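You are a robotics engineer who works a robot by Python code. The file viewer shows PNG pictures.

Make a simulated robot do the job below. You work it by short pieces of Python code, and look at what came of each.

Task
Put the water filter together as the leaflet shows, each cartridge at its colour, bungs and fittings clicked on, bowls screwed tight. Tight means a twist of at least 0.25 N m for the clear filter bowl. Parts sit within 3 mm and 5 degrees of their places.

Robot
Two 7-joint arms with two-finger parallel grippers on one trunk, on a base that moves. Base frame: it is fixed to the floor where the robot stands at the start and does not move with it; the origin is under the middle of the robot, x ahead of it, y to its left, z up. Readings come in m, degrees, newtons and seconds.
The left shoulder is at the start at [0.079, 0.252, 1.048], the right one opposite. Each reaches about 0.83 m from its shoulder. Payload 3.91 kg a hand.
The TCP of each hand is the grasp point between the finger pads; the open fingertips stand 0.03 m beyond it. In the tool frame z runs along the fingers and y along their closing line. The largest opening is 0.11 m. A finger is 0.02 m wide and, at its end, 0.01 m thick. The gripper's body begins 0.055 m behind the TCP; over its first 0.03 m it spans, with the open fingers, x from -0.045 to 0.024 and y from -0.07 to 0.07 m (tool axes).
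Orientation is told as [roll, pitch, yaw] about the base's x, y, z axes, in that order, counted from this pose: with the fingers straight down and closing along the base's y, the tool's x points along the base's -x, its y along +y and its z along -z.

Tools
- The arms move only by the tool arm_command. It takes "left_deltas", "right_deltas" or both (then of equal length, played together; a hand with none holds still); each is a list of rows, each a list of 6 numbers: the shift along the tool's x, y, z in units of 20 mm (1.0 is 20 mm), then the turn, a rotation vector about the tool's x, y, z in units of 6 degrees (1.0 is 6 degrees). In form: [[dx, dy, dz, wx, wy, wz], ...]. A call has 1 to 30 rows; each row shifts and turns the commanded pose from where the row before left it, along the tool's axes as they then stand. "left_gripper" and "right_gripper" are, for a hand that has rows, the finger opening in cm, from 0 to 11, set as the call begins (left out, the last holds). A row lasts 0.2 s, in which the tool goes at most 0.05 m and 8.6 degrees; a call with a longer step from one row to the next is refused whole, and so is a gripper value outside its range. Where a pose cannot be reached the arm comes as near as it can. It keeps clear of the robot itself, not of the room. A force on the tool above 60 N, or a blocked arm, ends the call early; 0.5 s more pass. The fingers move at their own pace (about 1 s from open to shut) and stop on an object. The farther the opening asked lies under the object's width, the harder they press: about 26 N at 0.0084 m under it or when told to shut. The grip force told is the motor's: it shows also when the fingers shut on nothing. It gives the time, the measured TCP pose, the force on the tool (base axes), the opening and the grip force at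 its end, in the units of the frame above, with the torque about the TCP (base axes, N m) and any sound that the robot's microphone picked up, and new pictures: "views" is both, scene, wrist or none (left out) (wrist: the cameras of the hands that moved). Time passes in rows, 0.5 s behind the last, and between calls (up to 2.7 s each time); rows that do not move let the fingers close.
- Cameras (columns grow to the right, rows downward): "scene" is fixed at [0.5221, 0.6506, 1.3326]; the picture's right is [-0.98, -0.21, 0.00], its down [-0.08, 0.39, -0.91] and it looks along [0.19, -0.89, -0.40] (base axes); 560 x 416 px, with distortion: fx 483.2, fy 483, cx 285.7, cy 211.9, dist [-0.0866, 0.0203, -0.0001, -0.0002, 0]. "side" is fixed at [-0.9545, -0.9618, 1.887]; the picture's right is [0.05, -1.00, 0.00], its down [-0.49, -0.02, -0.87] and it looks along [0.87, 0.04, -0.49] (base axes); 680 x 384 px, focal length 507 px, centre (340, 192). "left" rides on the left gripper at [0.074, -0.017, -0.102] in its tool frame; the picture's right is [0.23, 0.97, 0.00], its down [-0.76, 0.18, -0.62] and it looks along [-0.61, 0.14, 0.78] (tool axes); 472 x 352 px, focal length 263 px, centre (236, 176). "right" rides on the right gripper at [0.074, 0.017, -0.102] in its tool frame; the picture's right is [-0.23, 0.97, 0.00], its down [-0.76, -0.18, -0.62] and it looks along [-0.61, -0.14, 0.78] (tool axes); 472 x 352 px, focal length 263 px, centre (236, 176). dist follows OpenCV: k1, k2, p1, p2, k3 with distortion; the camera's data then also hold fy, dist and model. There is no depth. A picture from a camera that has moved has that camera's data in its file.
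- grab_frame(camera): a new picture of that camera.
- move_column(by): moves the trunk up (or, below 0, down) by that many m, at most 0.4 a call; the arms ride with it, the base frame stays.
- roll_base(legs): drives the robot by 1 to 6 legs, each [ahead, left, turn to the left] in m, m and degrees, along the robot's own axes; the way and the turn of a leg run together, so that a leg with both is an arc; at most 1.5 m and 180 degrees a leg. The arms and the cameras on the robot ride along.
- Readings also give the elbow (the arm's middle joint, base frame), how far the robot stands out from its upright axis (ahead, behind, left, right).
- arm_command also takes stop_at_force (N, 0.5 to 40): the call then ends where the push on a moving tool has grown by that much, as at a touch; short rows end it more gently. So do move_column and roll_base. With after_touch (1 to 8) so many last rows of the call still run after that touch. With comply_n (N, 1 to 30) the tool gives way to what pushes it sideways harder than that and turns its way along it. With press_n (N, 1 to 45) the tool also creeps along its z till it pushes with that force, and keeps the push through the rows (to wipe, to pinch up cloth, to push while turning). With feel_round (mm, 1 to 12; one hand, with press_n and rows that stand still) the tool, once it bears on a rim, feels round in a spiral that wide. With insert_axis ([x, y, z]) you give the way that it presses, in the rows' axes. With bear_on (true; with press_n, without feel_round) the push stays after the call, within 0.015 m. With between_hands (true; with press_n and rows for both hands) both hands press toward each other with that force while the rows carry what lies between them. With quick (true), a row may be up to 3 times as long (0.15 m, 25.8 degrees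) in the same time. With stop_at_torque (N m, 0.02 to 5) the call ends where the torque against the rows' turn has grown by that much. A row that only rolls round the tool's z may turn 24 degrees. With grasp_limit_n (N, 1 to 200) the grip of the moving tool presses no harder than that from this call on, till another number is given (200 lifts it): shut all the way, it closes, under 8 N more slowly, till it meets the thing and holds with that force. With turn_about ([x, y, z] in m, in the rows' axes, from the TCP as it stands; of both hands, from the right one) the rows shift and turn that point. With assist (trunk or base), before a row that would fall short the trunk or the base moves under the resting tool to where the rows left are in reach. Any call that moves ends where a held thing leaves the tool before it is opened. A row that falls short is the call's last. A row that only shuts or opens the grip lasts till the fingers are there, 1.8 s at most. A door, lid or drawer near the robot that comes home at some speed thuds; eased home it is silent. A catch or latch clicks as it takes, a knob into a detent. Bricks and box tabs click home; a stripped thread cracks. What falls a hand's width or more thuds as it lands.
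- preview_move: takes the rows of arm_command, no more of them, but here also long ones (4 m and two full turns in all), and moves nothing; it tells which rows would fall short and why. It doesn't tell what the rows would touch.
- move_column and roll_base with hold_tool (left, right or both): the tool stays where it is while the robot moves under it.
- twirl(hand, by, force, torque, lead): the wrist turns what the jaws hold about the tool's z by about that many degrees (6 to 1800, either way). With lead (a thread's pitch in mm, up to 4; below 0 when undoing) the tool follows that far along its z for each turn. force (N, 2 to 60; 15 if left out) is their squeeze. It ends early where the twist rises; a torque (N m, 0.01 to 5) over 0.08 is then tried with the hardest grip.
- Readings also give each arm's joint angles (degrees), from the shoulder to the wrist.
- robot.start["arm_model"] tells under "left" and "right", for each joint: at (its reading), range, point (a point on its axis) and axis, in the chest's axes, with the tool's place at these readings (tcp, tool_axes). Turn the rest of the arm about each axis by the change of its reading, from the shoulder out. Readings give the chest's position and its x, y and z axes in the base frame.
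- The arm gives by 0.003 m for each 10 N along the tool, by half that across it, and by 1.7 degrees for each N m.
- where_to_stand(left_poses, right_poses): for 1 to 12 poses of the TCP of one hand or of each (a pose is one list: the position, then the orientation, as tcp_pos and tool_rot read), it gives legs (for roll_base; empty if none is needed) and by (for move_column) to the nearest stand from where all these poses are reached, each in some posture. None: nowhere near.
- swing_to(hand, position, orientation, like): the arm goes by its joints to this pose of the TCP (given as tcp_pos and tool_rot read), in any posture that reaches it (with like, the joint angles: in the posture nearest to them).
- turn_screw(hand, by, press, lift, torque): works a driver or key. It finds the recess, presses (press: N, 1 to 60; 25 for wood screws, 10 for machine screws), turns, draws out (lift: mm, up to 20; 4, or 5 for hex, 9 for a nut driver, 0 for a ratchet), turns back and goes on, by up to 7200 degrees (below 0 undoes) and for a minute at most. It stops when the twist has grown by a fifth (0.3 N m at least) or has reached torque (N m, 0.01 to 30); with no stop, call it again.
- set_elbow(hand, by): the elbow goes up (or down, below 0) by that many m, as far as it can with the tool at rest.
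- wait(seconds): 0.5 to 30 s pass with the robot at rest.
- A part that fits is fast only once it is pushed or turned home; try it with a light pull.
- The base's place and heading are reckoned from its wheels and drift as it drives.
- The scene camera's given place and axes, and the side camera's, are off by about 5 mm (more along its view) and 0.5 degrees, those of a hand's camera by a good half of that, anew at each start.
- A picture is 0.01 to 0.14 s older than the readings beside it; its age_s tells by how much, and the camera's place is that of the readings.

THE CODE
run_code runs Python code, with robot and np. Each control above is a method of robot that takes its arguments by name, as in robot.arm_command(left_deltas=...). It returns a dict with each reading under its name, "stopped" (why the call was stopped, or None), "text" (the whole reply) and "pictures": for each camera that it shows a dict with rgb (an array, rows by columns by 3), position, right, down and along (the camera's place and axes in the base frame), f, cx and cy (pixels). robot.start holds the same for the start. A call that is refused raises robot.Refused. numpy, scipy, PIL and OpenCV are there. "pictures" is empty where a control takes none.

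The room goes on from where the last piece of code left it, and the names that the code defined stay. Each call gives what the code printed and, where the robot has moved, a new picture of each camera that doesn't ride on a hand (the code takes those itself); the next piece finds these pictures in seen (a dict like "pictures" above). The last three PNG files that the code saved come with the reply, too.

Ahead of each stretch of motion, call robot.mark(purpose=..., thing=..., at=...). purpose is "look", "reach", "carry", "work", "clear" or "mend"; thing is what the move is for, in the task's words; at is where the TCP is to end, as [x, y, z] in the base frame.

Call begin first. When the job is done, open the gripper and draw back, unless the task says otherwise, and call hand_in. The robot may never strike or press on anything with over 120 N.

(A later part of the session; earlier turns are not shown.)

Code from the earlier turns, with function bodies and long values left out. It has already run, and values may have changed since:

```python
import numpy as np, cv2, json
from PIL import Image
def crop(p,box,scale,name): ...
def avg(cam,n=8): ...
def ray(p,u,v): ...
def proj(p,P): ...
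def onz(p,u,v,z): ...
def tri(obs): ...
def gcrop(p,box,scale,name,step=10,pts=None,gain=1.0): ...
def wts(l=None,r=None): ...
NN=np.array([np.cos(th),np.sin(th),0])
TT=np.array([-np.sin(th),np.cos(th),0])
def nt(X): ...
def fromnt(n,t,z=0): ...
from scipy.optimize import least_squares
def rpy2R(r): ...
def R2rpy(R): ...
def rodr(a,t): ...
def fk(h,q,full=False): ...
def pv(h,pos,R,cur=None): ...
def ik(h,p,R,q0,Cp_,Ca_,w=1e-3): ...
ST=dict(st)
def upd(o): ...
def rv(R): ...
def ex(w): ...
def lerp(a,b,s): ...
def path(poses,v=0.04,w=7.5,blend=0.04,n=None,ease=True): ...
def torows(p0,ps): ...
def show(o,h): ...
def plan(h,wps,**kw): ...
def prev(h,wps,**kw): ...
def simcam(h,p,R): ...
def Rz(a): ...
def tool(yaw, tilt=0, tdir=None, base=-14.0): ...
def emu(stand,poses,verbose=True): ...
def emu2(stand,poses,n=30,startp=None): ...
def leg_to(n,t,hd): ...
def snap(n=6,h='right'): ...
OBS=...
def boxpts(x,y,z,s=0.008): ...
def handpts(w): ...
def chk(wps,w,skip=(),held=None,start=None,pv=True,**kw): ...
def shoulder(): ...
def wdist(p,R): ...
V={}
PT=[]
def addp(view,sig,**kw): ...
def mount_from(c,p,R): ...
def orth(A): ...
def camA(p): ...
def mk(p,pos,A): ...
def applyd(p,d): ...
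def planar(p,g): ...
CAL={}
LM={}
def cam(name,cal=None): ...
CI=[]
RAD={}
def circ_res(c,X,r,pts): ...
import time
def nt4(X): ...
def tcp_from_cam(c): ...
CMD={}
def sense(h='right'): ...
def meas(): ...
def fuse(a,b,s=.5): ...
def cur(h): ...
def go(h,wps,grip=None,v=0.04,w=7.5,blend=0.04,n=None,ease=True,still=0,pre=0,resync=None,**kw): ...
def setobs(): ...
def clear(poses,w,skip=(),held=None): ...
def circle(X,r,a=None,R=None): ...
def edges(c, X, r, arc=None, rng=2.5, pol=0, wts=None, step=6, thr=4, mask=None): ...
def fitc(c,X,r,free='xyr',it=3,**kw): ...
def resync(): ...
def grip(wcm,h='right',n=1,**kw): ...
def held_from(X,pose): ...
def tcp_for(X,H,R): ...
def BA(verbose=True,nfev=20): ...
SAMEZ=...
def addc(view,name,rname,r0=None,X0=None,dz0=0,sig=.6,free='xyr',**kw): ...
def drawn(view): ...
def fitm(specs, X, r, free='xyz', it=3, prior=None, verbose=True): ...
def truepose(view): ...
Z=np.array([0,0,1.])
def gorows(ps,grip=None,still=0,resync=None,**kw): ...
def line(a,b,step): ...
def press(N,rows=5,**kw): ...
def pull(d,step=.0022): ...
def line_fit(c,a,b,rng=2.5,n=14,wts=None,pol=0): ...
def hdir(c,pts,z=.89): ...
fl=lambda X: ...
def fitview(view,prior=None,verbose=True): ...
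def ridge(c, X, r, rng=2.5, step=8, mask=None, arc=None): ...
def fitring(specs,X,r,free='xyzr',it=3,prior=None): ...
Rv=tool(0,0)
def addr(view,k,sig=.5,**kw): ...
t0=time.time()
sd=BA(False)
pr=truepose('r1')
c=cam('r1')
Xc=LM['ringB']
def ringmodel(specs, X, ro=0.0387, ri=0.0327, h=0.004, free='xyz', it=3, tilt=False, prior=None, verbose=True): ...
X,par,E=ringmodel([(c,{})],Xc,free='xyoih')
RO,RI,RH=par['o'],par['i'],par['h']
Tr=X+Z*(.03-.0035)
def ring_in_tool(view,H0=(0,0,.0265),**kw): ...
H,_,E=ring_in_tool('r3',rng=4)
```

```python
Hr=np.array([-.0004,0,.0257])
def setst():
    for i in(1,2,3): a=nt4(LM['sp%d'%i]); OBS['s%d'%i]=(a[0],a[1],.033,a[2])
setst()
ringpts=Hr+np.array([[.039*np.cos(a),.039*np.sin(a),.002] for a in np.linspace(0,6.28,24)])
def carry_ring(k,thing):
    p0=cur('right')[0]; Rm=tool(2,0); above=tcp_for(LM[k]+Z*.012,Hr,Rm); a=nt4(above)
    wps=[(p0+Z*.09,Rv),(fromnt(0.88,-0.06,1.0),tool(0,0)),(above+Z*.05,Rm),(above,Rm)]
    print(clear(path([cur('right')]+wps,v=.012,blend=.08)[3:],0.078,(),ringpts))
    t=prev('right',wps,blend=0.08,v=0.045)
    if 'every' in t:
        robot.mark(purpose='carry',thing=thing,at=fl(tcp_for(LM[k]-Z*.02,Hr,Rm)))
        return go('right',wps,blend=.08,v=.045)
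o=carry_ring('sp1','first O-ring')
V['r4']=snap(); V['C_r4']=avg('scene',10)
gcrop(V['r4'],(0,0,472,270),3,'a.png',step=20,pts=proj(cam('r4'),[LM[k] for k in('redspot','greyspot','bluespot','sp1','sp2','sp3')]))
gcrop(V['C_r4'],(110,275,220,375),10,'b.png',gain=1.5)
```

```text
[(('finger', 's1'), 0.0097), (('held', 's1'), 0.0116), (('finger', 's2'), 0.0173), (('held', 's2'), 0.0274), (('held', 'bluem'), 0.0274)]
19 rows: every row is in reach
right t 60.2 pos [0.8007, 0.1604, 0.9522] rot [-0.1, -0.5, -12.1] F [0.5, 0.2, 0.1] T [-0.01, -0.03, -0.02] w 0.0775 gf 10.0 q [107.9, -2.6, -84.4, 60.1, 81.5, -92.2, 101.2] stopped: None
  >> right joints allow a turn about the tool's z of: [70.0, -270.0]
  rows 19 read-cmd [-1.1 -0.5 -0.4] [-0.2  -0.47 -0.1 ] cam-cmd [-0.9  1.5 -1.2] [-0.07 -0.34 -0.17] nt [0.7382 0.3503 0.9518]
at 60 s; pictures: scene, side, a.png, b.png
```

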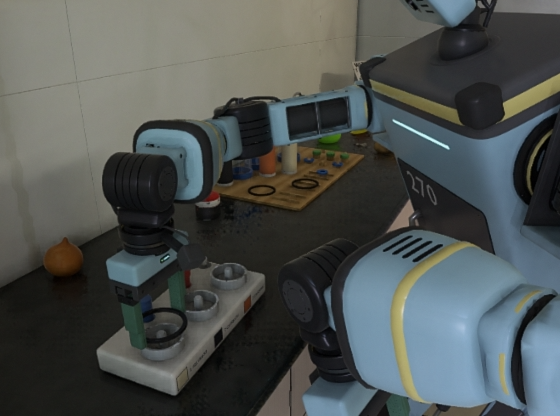

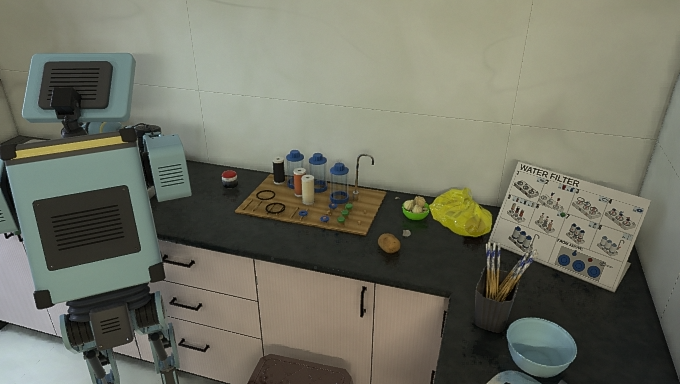

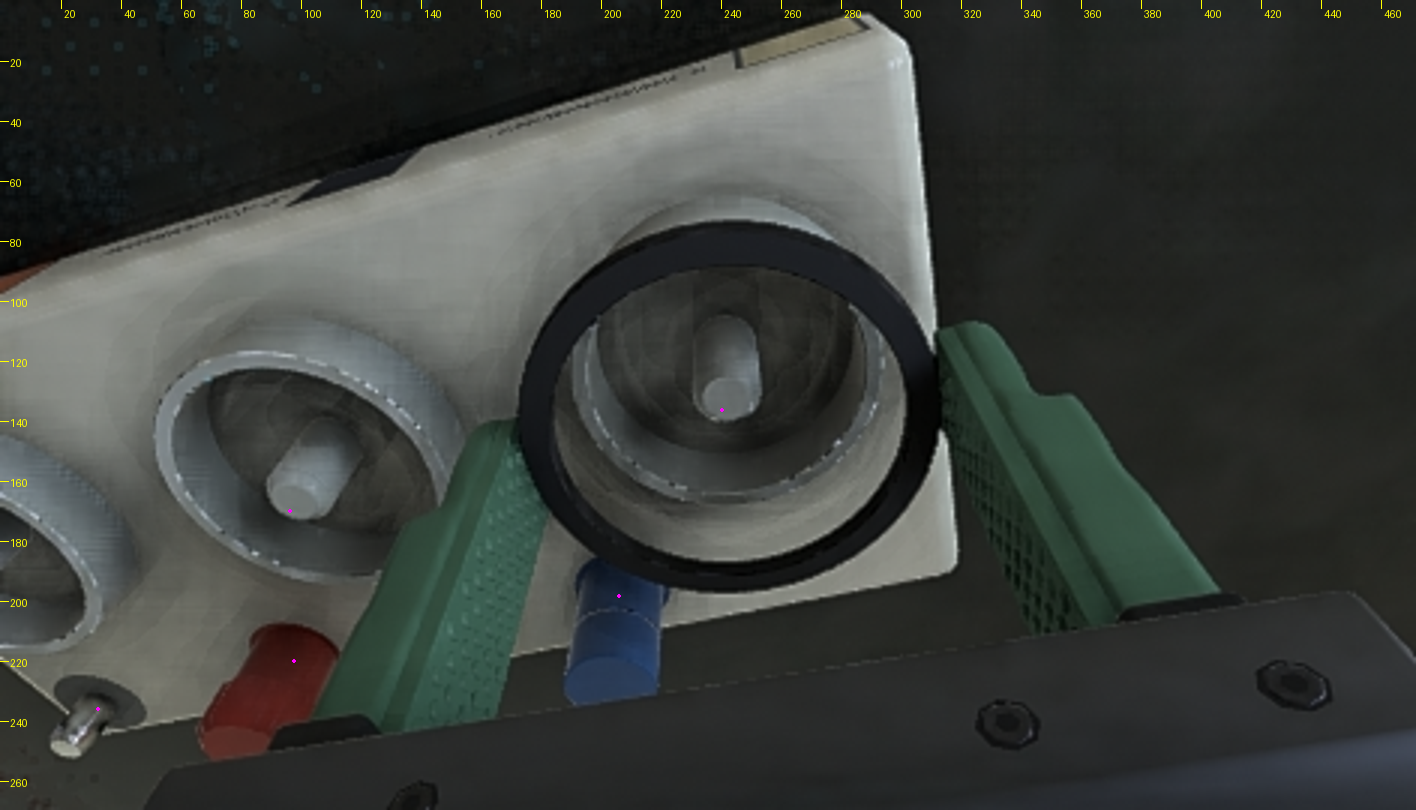

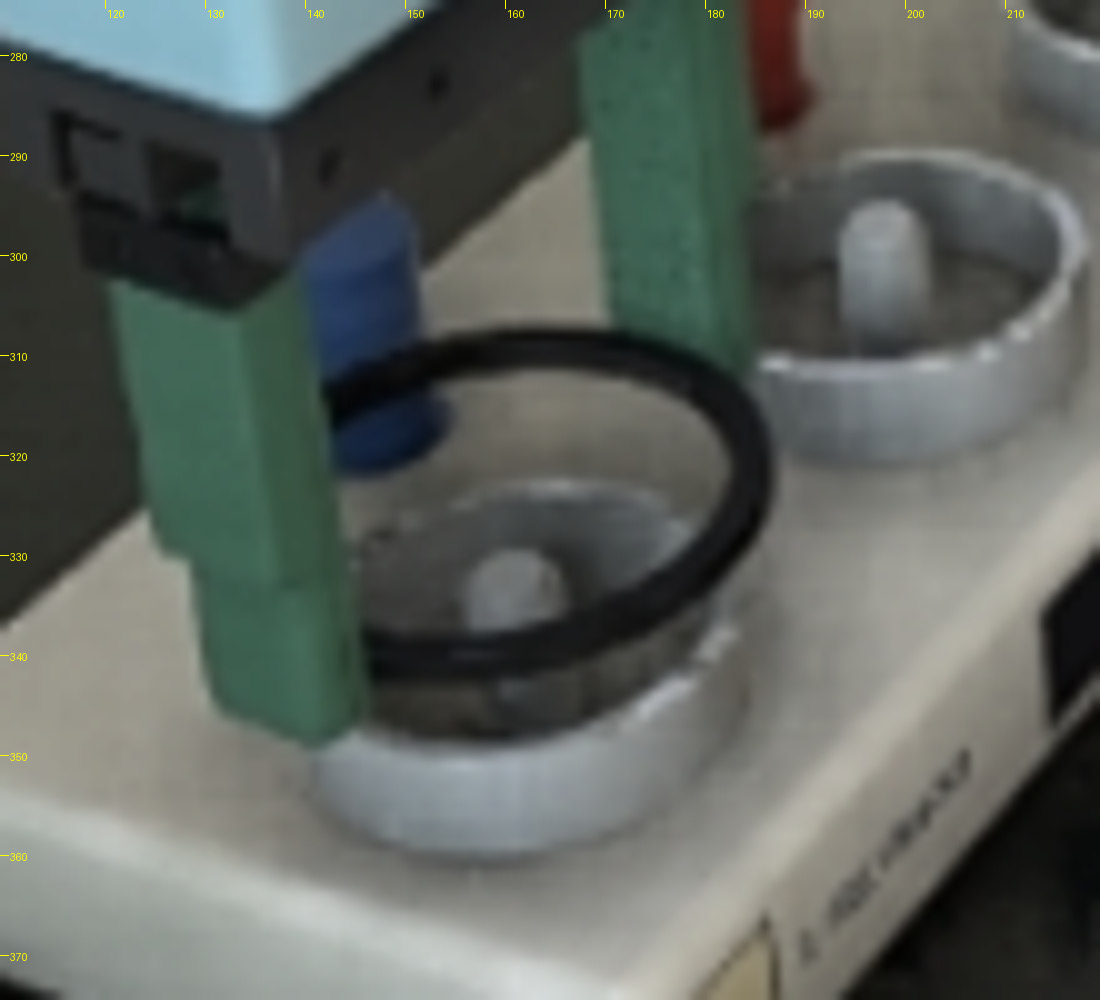

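```python
addp('r4',1,sp1=(241.7,132),sp2=(96.7,165)); fitview('r4'); PT[:]=[q for q in PT if q[0]!='r4']
addc('r4','sp1','colo|dcol',pol=1,arc=(110,250),rng=2.5,free='xy')
addc('r4','sp2','coli|dcol',pol=1,arc=(-100,50),rng=2.5,free='xy',mask=lambda q:q[0]<142)
addc('r4','sp2','colo|dcol',pol=1,arc=(110,250),rng=2.5,free='xy',mask=lambda q:q[0]<120)
addc('r4','greyspot','spot',arc=(-135,135),free='xy')
addc('r4','sp1','sptop',rng=2,arc=(-100,100),free='xy'); addc('r4','sp2','sptop',rng=2,arc=(-100,100),free='xy')
addc('r4','sp3','coli|dcol',pol=1,arc=(-100,100),rng=2.5,free='xy')
pm=fitview('r4')
X0=pm[0]+pm[1]@Hr; print('by grasp',nt4(X0-LM['sp1']))
X,par,E=ringmodel([(cam('r4'),dict(rng=3))],X0,RO,RI,RH); print('hand only',nt4(X-LM['sp1']))
Xs,r,Es=fitring([(cam('C_r4'),dict(rng=3.5,mask=lambda q:q[0]>148))],X,RAD['ring'],free='xy'); print('scene',nt4(Xs-LM['sp1']))
gcrop(V['r4'],(0,50,330,260),4.3,'a.png',pts=np.vstack([drawn('r4')]+[e[3] for e in E]))
```

```text
r4 true tcp [0.7402 0.3503 0.9527] [ -0.05  -0.42 -12.15] d [-0.6  2.3  0.3 -1.3 -0.2 -0.7] rms 0.6
r4 sp1 colo|dcol [0.7401 0.3492 0.9073] r 0.03203 rms 0.4 14 / 16
r4 sp2 coli|dcol [0.7469 0.2526 0.9073] r 0.02835 rms 0.08 16 / 16
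r4 sp2 colo|dcol [0.7448 0.2563 0.9073] r 0.03203 rms 0.3 12 / 15
r4 greyspot spot [0.8238 0.1314 0.8911] r 0.01329 rms 0.1 37 / 44
r4 sp1 sptop [0.74   0.3501 0.9149] r 0.00487 rms 0.3 28 / 31
r4 sp2 sptop [0.747  0.2527 0.9149] r 0.00487 rms 0.4 26 / 30
r4 sp3 coli|dcol [0.754  0.1549 0.9073] r 0.02835 rms 0.15 17 / 17
r4 true tcp [0.7397 0.3501 0.953 ] [  0.11  -0.44 -12.17] d [-1.1  2.1 -0.3 -1.   1.7  1.4] rms 1.31
by grasp [0.0007 0.0003 0.0125]
  ringmodel [0.7402 0.3501 0.9277] {'o': 0.03876, 'i': 0.03278, 'h': 0.00364} 94 0.08
hand only [0.0006 0.0002 0.0128]
  ring [0.7403 0.35   0.9277] r 0.03576 [(27, 0.1, 0.0065)]
scene [0.0007 0.0001 0.0128]
at 60 s; pictures: a.png
```

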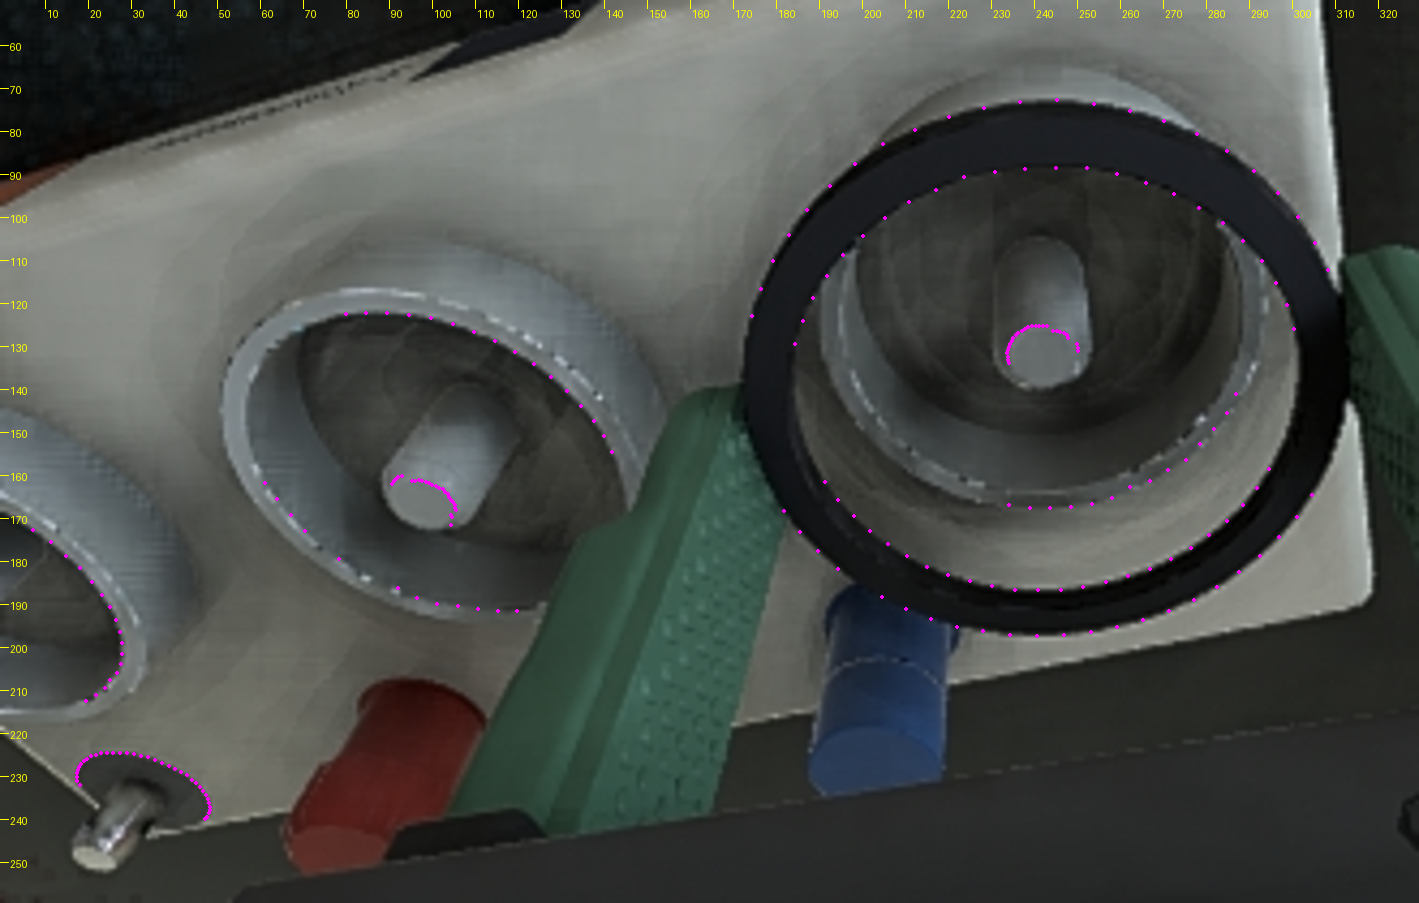

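```python
CI[:]=[q for q in CI if not(q[0]=='r4' and q[1]=='sp2' and q[2].startswith('colo'))]
pm=fitview('r4')
X,par,E=ringmodel([(cam('r4'),dict(rng=3))],pm[0]+pm[1]@Hr,RO,RI,RH); print('hand only',nt4(X-LM['sp1']))
def seat_ring(k,pm,X,Xs,thing):
    Rm=cur('right')[1]; CMD['right']=(pm[0],Rm)
    off=(X+Xs)/2-LM[k]; off[2]=0
    seat=pm[0]-off; seat[2]=LM['redspot'][2]+.0302
    a=(np.r_[seat[:2],pm[0][2]-.012],Rm); ps=line(cur('right'),a,.004)+line(a,(seat,Rm),.003)
    robot.mark(purpose='carry',thing=thing,at=fl(seat))
    return gorows(ps,stop_at_force=3)
o=seat_ring('sp1',pm,X,Xs,'first O-ring')
V['r5']=snap(); gcrop(V['r5'],(130,40,370,230),5,'a.png',gain=1.3); H,_,_=ring_in_tool('r5')
gcrop(avg('scene',5),(110,275,220,375),10,'b.png',gain=1.5)
```

```text
r4 true tcp [0.7398 0.3501 0.9528] [  0.09  -0.42 -12.21] d [-1.   2.1 -0.  -0.9  0.9  1.7] rms 0.51
  ringmodel [0.7403 0.35   0.9274] {'o': 0.03876, 'i': 0.03278, 'h': 0.00364} 94 0.08
hand only [0.0007 0.0002 0.0125]
right t 63.1 pos [0.8013, 0.1614, 0.9221] rot [-0.1, -0.5, -12.1] F [0.8, 0.6, 0.3] T [-0.02, -0.03, 0.04] w 0.0775 gf 9.8 q [105.1, -2.6, -85.3, 59.6, 79.5, -90.0, 100.9] stopped: stopped in row 11 (right hand): the force on the tool changed by as much as was asked; the commanded pose now lies on the row's line, as far along as the tool got
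  >> right joints allow a turn about the tool's z of: [70.0, -270.0]
  >> stopped in row 11 (right hand): the force on the tool changed by as much as was asked; the commanded pose now lies on the row's line, as far along as the tool got
  rows 11 read-cmd [-0.8  0.2  0.6] [-0.09 -0.36 -0.15] nt [0.7383 0.3501 0.9219]
  ringmodel [0.7386 0.3498 0.8965] {'o': 0.03876, 'i': 0.03278, 'h': 0.00364} 70 0.16
  ring in tool [-2.900e-01  1.000e-02  2.519e+01]
at 63 s; pictures: scene, side, a.png, b.png
```

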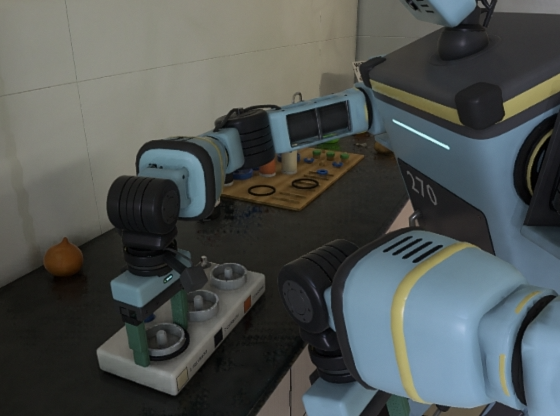

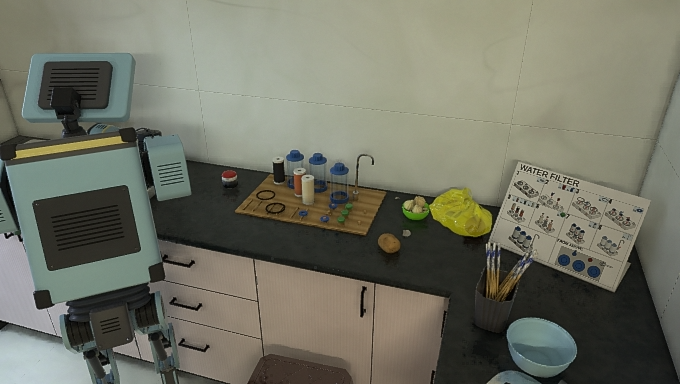

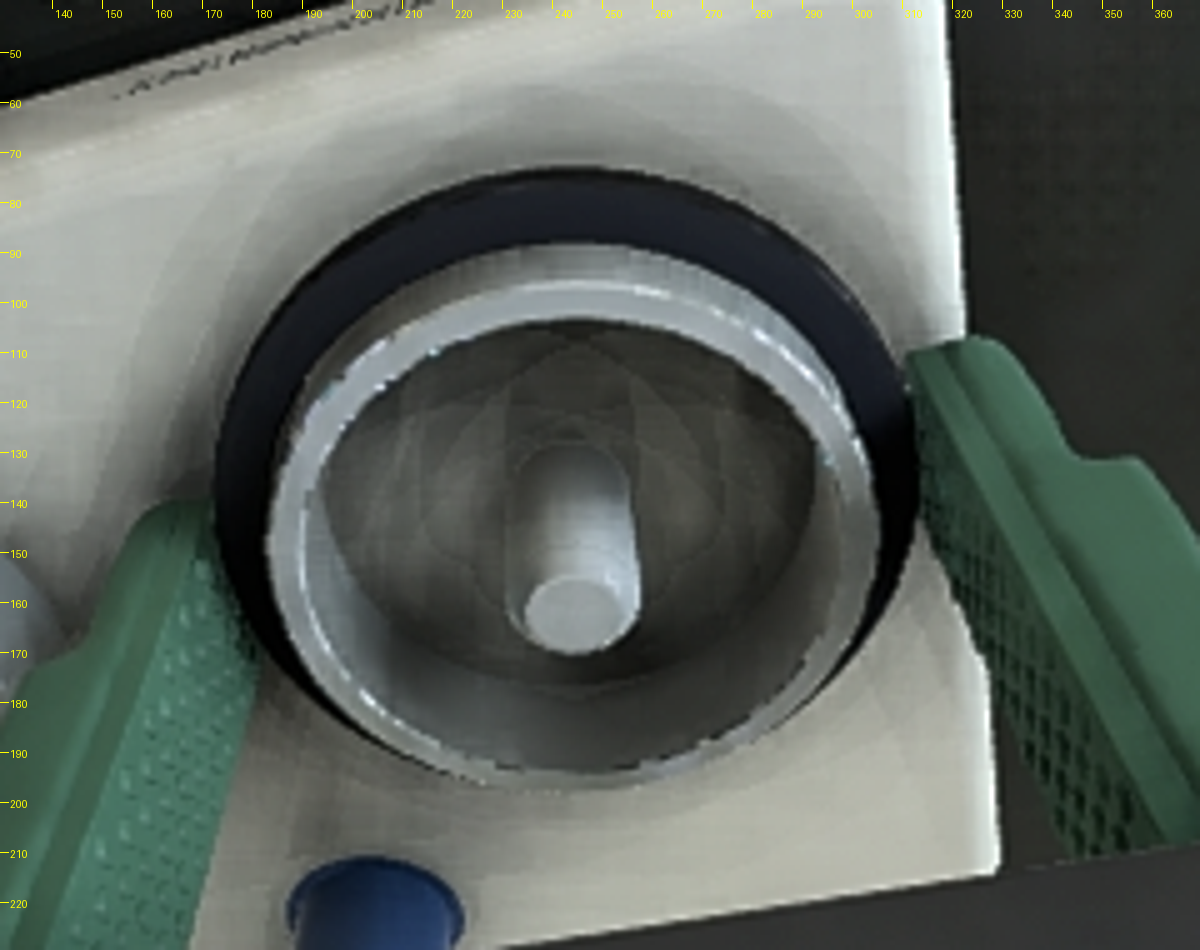

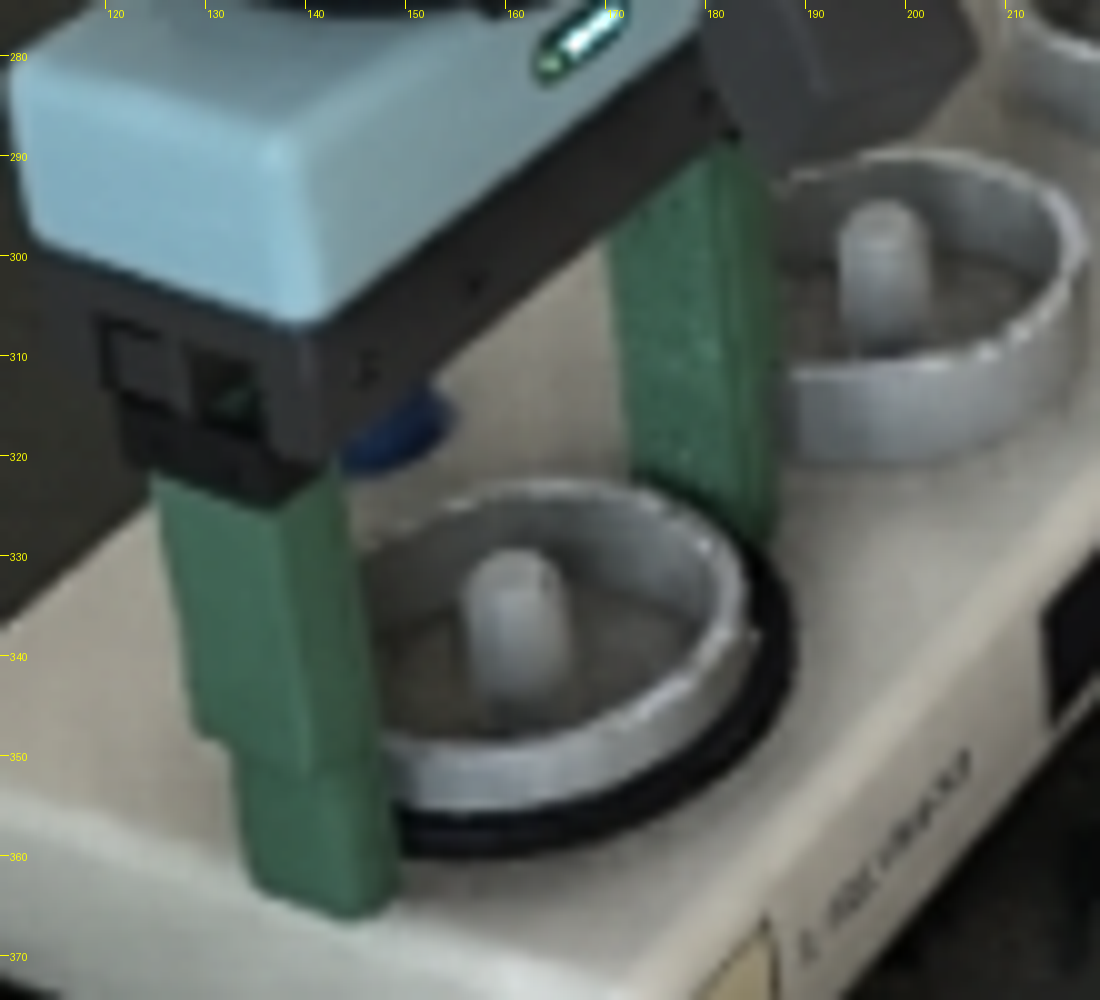

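```python
robot.mark(purpose='clear',thing='first O-ring',at=fl(cur('right')[0]+Z*.07))
grip(8.5)
V['r6']=snap(); a=np.hstack([V[k]['rgb'][55:215,160:325] for k in('r5','r6')]); Image.fromarray(np.clip(a*1.3,0,255).astype(np.uint8)).resize((1485,720),Image.BICUBIC).save('a.png')
gcrop(avg('scene',5),(110,275,220,375),8,'b.png',gain=1.5)
def collar_view(view,k,extra=()):
    addc(view,k,'coli|dcol',pol=1,arc=(-70,70),rng=4,free='xy'); fitview(view,verbose=False)
    addc(view,k,'coli|dcol',pol=1,arc=(-70,70),rng=2,free='xy'); addc(view,k,'sptop',rng=2,arc=(-100,100),free='xy')
    return fitview(view,prior=(cur('right')[0],.0015))
pm=collar_view('r6','sp1')
X,par,E=ringmodel([(cam('r6'),dict(rng=4,use=(0,)))],np.r_[LM['sp1'][:2],.893],RO,RI,RH,free='z'); print(nt4(X))
```

```text
right t 63.7 pos [0.8012, 0.1615, 0.9221] rot [-0.1, -0.5, -12.1] F [0.3, -0.2, -0.3] T [-0.02, 0.01, -0.04] w 0.0853 gf 0.0 q [105.0, -2.6, -85.3, 59.7, 79.5, -90.0, 100.9] stopped: None
  >> right joints allow a turn about the tool's z of: [70.0, -270.0]
r6 sp1 coli|dcol [0.7379 0.3507 0.9073] r 0.02835 rms 0.22 23 / 24
r6 sp1 coli|dcol [0.7396 0.3498 0.9073] r 0.02835 rms 0.22 23 / 24
r6 sp1 sptop [0.7393 0.3496 0.9149] r 0.00487 rms 0.34 28 / 32
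r6 true tcp [0.7393 0.3492 0.923 ] [  0.04  -0.29 -12.2 ] d [-0.4  1.7 -0.2 -0.9 -0.5 -0.2] rms 0.59
  ringmodel [0.7396 0.3498 0.8945] {'o': 0.03876, 'i': 0.03278, 'h': 0.00364} 24 0.63
[0.7396 0.3498 0.8945]
at 64 s; pictures: scene, side, a.png, b.png
```

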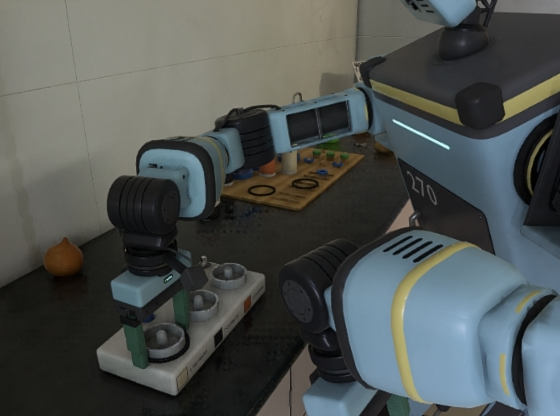

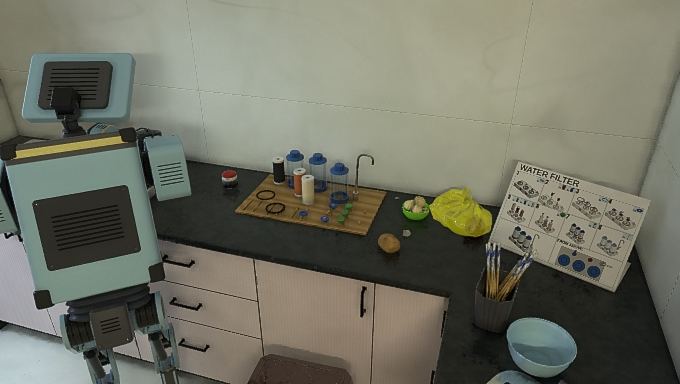

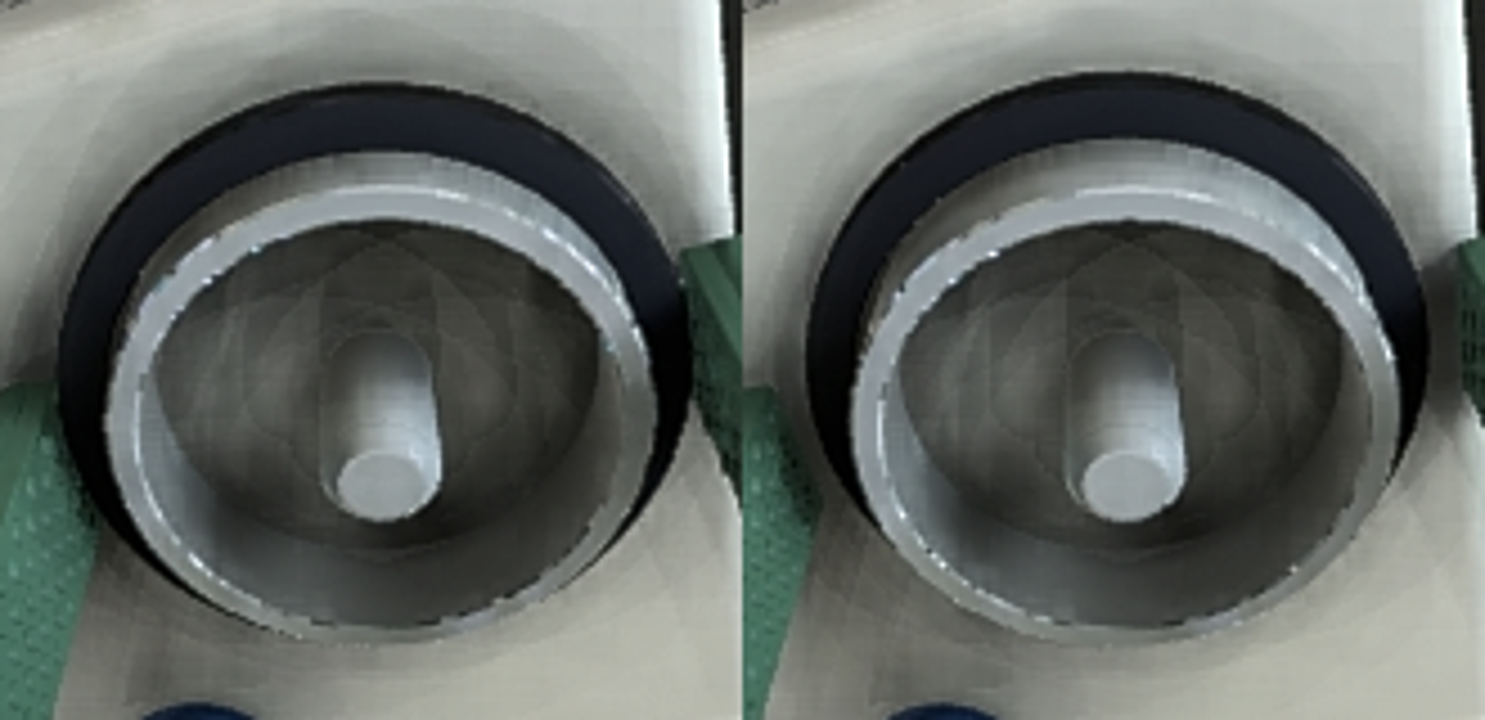

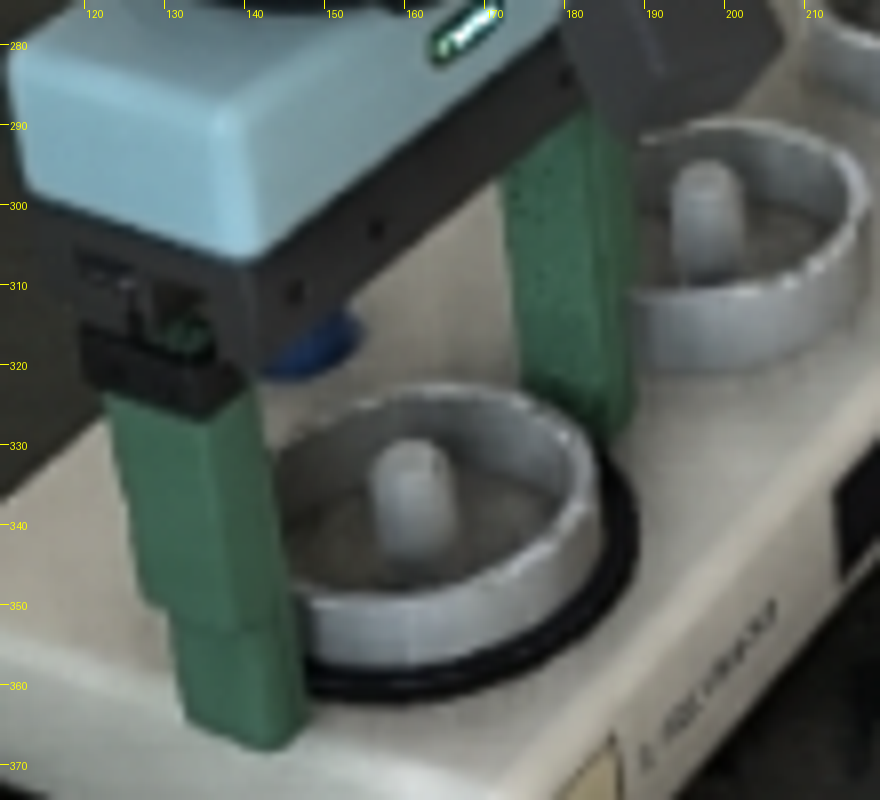

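```python
def fetch_ring(k,thing,view,depth=.0035,mask=None):
    global Tr
    p0,R0_=cur('right'); Tr=LM[k]+Z*(.03-depth); pre=Tr+Z*.045
    wps=[(p0+Z*.09,R0_),(fromnt(0.88,-0.08,1.01),tool(0,0)),(pre+Z*.06,Rv),(pre,Rv)]
    print(clear(path([cur('right')]+wps,v=.012,blend=.08)[2:],0.086))
    t=prev('right',wps,blend=0.08,v=0.045)
    if 'every' not in t: return
    robot.mark(purpose='reach',thing=thing,at=fl(Tr))
    go('right',wps,blend=.08,v=.045)
    V[view]=snap()
    for kk in('ringA','ringB','ringC'):
        if kk in LEFT and kk==k: addr(view,kk,rng=9,mask=mask)
    pr=fitview(view,prior=(pre,.002))
    X,par,E=ringmodel([(cam(view),{})],LM[k],RO,RI,RH,free='xyz')
    gcrop(V[view],(0,0,472,270),2.5,'a.png',step=20,pts=np.vstack([e[3] for e in E]))
    return pr,X
LEFT={'ringA','ringC'}
CMD['right']=(pm[0],cur('right')[1])
pr,X=fetch_ring('ringC','second O-ring','r7')
```

```text
[(('finger', 's1'), 0.0125), (('finger', 's2'), 0.0136), (('finger', 'bluem'), 0.0426), (('body', 'cream'), 0.0449), (('finger', 'board'), 0.0512)]
22 rows: every row is in reach
right t 68.6 pos [0.74, -0.6112, 0.9377] rot [0.0, -0.2, -13.9] F [0.0, -0.4, -0.2] T [0.01, -0.01, -0.01] w 0.0853 gf 0.0 q [104.4, 130.7, -94.2, 119.5, 89.7, -77.0, 29.4] stopped: None
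  >> right joints allow a turn about the tool's z of: [140.0, -200.0]
  rows 22 read-cmd [-1.4  1.8 -0.5] [-0.05 -0.19  0.1 ] cam-cmd [-1.3  0.7 -0.1] [-0.06 -0.14  0.  ] nt [ 0.8659 -0.4146  0.9379]
  ring [ 0.8676 -0.4166  0.8667] r 0.03585 [(45, 0.07, 0.0069)]
r7 true tcp [ 0.8658 -0.4144  0.9378] [ 1.000e-02 -1.400e-01 -1.399e+01] d [ 0.6 -0.4  0.1  0.3  0.5  0.2] rms 0.44
  ringmodel [ 0.8673 -0.4158  0.8668] {'o': 0.03876, 'i': 0.03278, 'h': 0.00364} 94 0.09
at 69 s; pictures: scene, side, a.png
```

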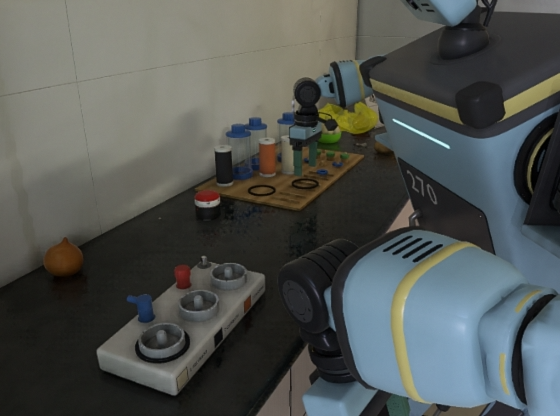

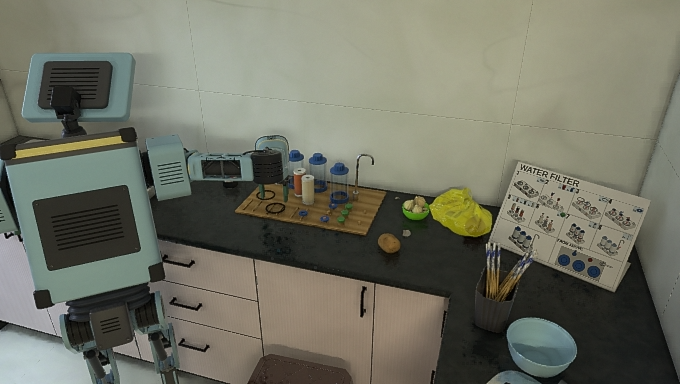

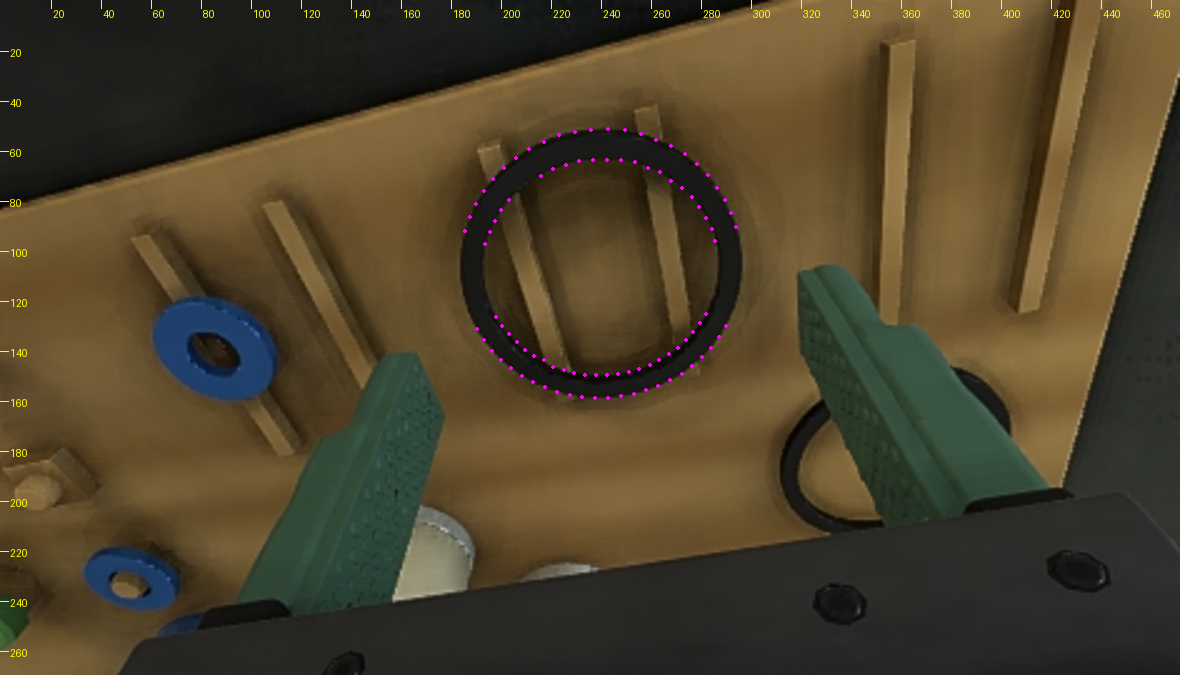

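```python
CMD['right']=(pr[0],Rv); Tr=X+Z*(.03-.0033)
o=go('right',[(Tr,Rv)],v=.02)
o=grip(0,grasp_limit_n=10)
V['r8']=snap(); Hr,_,E=ring_in_tool('r8',rng=4)
assert abs(ST['right_grip_width']-.0775)<.002 and Hr[2]<.0285
LEFT.discard('ringC')
o=carry_ring('sp2','second O-ring')
def station_view(view,k,maskf=None):
    V[view]=snap(); V['C_'+view]=avg('scene',10)
    # start from the commanded pose, which is steadier than the readings
    fitview(view,prior=(cur('right')[0],.0006),verbose=False)
    c=cam(view)
    others=[s for s in('sp1','sp2','sp3') if s!=k and abs(int(s[2])-int(k[2]))==1]
    return others
others=station_view('r9','sp2')
gcrop(V['r9'],(0,0,472,270),3,'a.png',step=20,pts=np.vstack([proj(cam('r9'),circle(LM[k]+Z*RAD['dcol'],RAD['coli'])) for k in('sp1','sp2','sp3')]))
gcrop(V['C_r9'],(140,245,250,345),10,'b.png',gain=1.5)
```

```text
right t 69.7 pos [0.741, -0.615, 0.893] rot [0.0, -0.1, -13.9] F [0.1, 0.1, -0.4] T [0.03, 0.02, -0.04] w 0.0853 gf 0.2 q [105.0, 128.3, -102.2, 117.4, 86.0, -70.4, 30.0] stopped: None
  >> right joints allow a turn about the tool's z of: [140.0, -200.0]
  rows 4 read-cmd [ 0.5 -1.6 -0.5] [-0.02 -0.1   0.1 ] cam-cmd [ 1.4  0.6 -0.4] [ 0.06 -0.04 -0.04] nt [ 0.8682 -0.4164  0.8931]
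right t 70.7 pos [0.7409, -0.6149, 0.8931] rot [0.0, -0.1, -13.9] F [0.3, -0.9, -0.7] T [0.0, -0.04, 0.03] w 0.0775 gf 9.0 q [105.0, 128.3, -102.2, 117.4, 86.0, -70.4, 30.0] stopped: None
  >> right joints allow a turn about the tool's z of: [140.0, -200.0]
  ringmodel [ 0.8676 -0.4153  0.8674] {'o': 0.03876, 'i': 0.03278, 'h': 0.00364} 94 0.28
  ring in tool [ 0.97 -0.14 25.82]
[(('finger', 's2'), 0.0098), (('held', 's2'), 0.0111), (('finger', 's1'), 0.0172), (('finger', 's3'), 0.0176), (('held', 's1'), 0.0277)]
19 rows: every row is in reach
right t 75.0 pos [0.7853, 0.0643, 0.9538] rot [0.3, -0.3, -12.2] F [0.7, 0.1, -0.7] T [0.01, 0.01, 0.02] w 0.0775 gf 9.4 q [106.0, 16.3, -83.2, 90.9, 82.0, -94.4, 112.7] stopped: None
  >> right joints allow a turn about the tool's z of: [60.0, -280.0]
  rows 19 read-cmd [-0.9 -0.4  1.1] [ 0.23 -0.36 -0.2 ] cam-cmd [-1.2 -1.6  1.6] [ 0.2  -0.39 -0.27] nt [0.7463 0.2518 0.954 ]
at 75 s; pictures: scene, side, a.png, b.png
```

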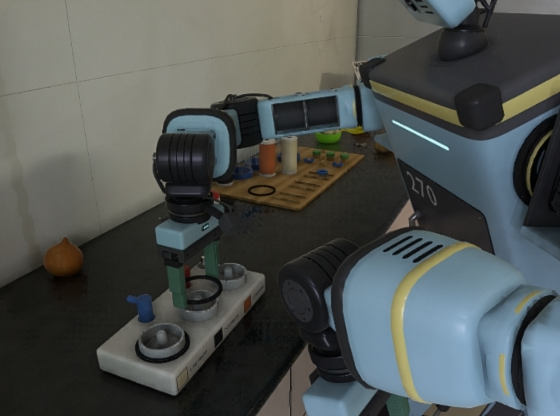

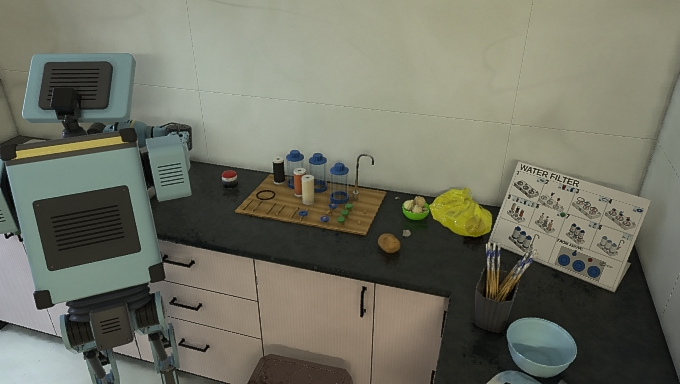

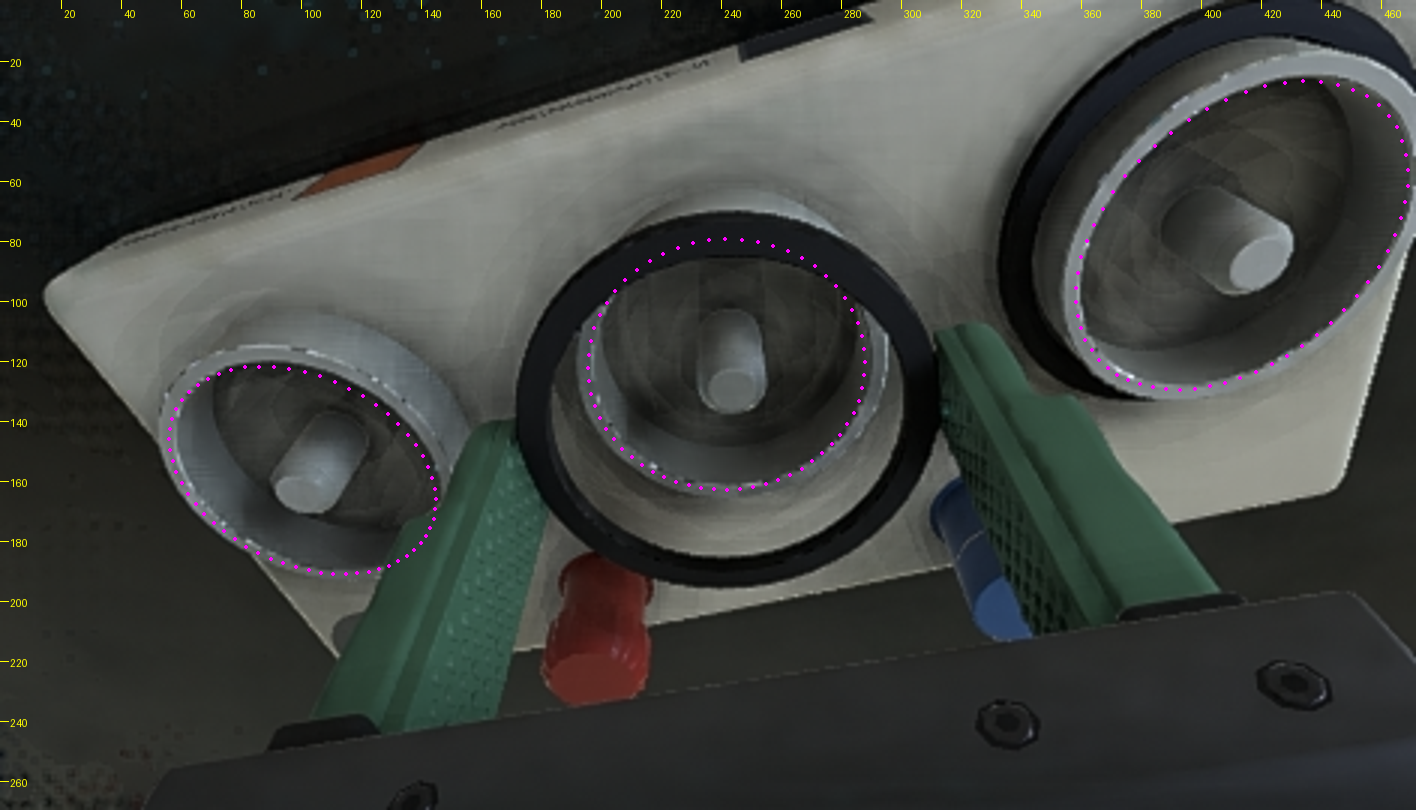

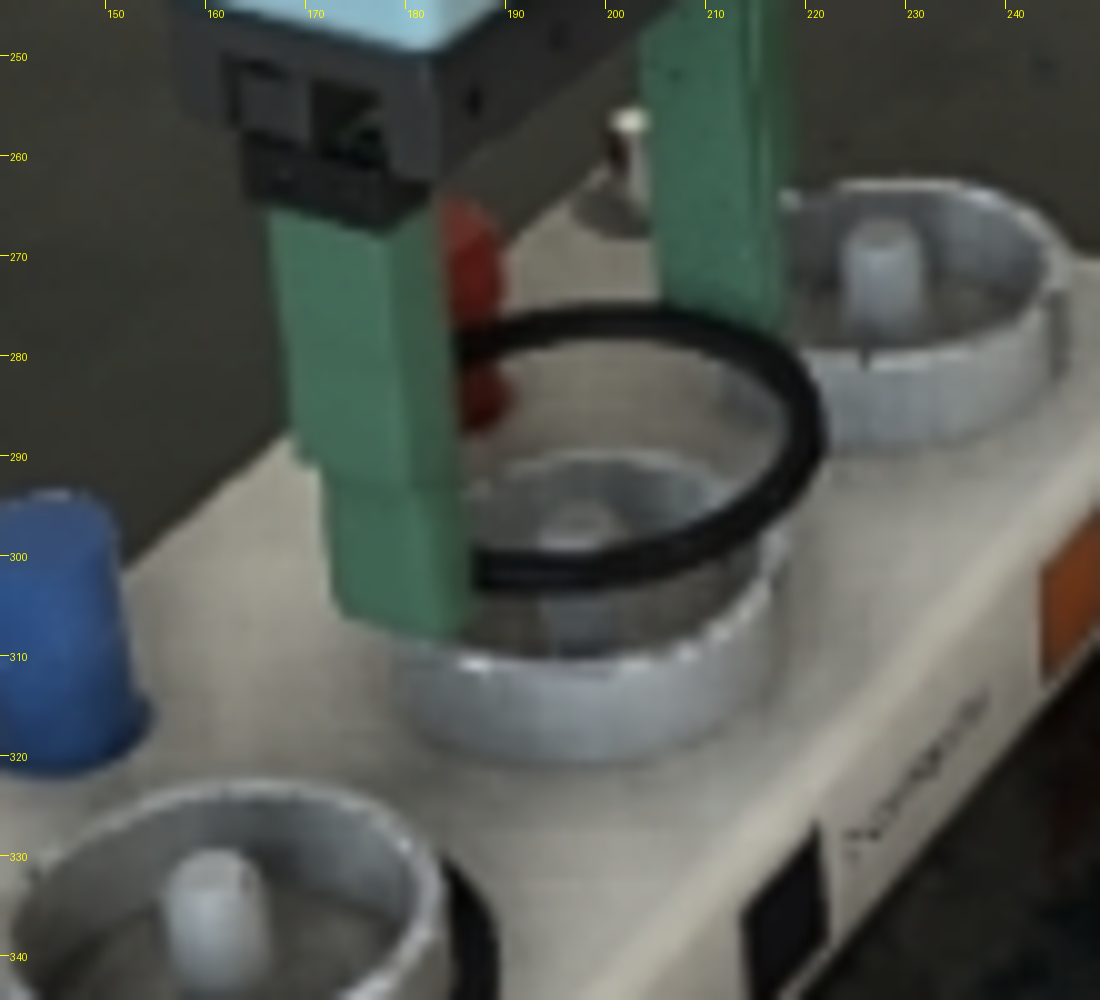

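```python
def tiltcam(c,X,w):
    Rw=ex(np.array([w[0],w[1],0.])).T; return mk(c,X+Rw@(c['position']-X),Rw@camA(c))
def ring_tilt(E,X,par):
    def f(x):
        return np.concatenate([circ_res(tiltcam(c,x[:3],x[3:]),x[:3]+Z*s*par['h']/2,par[rr],e) for c,rr,s,e in E])
    o=least_squares(f,np.r_[X,0,0],x_scale=.001,loss='cauchy',f_scale=.4)
    w=np.r_[o.x[3:],0]; print('  with tilt',nt4(o.x[:3]),'tilt about n,t deg',np.degrees([w@NN,w@TT]).round(2),np.median(np.abs(o.fun)).round(2)); return o.x[:3],w
def fit_station(view,k,others,mask=None):
    for it in range(2):
        for s in others:
            m=(lambda q:q[0]<142) if int(s[2])>int(k[2]) else None
            addc(view,s,'coli|dcol',pol=1,arc=(-70,70),rng=3.5 if it==0 else 2,free='xy',mask=m)
            addc(view,s,'sptop',rng=3 if it==0 else 2,arc=(-100,100),free='xy')
        addc(view,k,'sptop',rng=3 if it==0 else 2,arc=(-100,100),free='xy')
        pm=fitview(view,prior=(cur('right')[0],.002))
    return pm
pm=fit_station('r9','sp2',others)
X,par,E=ringmodel([(cam('r9'),dict(rng=3))],pm[0]+pm[1]@Hr,RO,RI,RH); print('hand only',nt4(X-LM['sp2']))
Xt,w=ring_tilt(E,X,par)
Xs,r,Es=fitring([(cam('C_r9'),dict(rng=3.5,mask=lambda q:q[0]>189))],X,RAD['ring'],free='xy'); print('scene',nt4(Xs-LM['sp2']))
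gcrop(V['r9'],(40,0,472,220),3.3,'a.png',pts=np.vstack([drawn('r9')]+[e[3] for e in E]))
```

```text
r9 sp1 coli|dcol [0.7389 0.3506 0.9073] r 0.02835 rms 0.2 24 / 24
r9 sp1 sptop [0.7385 0.3502 0.9149] r 0.00487 rms 0.12 28 / 31
r9 sp3 coli|dcol [0.7523 0.157  0.9073] r 0.02835 rms 0.08 18 / 18
r9 sp3 sptop [0.7518 0.1575 0.9149] r 0.00487 rms 0.29 23 / 26
r9 sp2 sptop [0.7455 0.2536 0.9149] r 0.00487 rms 0.39 28 / 32
r9 true tcp [0.7474 0.2514 0.9544] [  0.22  -0.41 -12.28] d [ 0.5  0.8  0.7 -1.4 -0.7 -0.4] rms 0.57
r9 sp1 coli|dcol [0.7397 0.35   0.9073] r 0.02835 rms 0.21 24 / 24
r9 sp1 sptop [0.7395 0.3498 0.9149] r 0.00487 rms 0.09 28 / 31
r9 sp3 coli|dcol [0.7532 0.155  0.9073] r 0.02835 rms 0.08 18 / 18
r9 sp3 sptop [0.753  0.1553 0.9149] r 0.00487 rms 0.26 22 / 26
r9 sp2 sptop [0.7464 0.2525 0.9149] r 0.00487 rms 0.38 30 / 33
r9 true tcp [0.7474 0.2513 0.9544] [  0.22  -0.41 -12.27] d [ 0.5  0.8  0.7 -1.3 -0.6 -0.4] rms 0.55
  ringmodel [0.7465 0.2513 0.9289] {'o': 0.03876, 'i': 0.03278, 'h': 0.00364} 95 0.21
hand only [ 0.0001 -0.0013  0.014 ]
  with tilt [0.7467 0.2513 0.9285] tilt about n,t deg [-0.94 -0.3 ] 0.13
  ring [0.7459 0.2517 0.9289] r 0.03576 [(27, 0.2, 0.0064)]
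scene [-0.0005 -0.0009  0.014 ]
at 75 s; pictures: a.png
```

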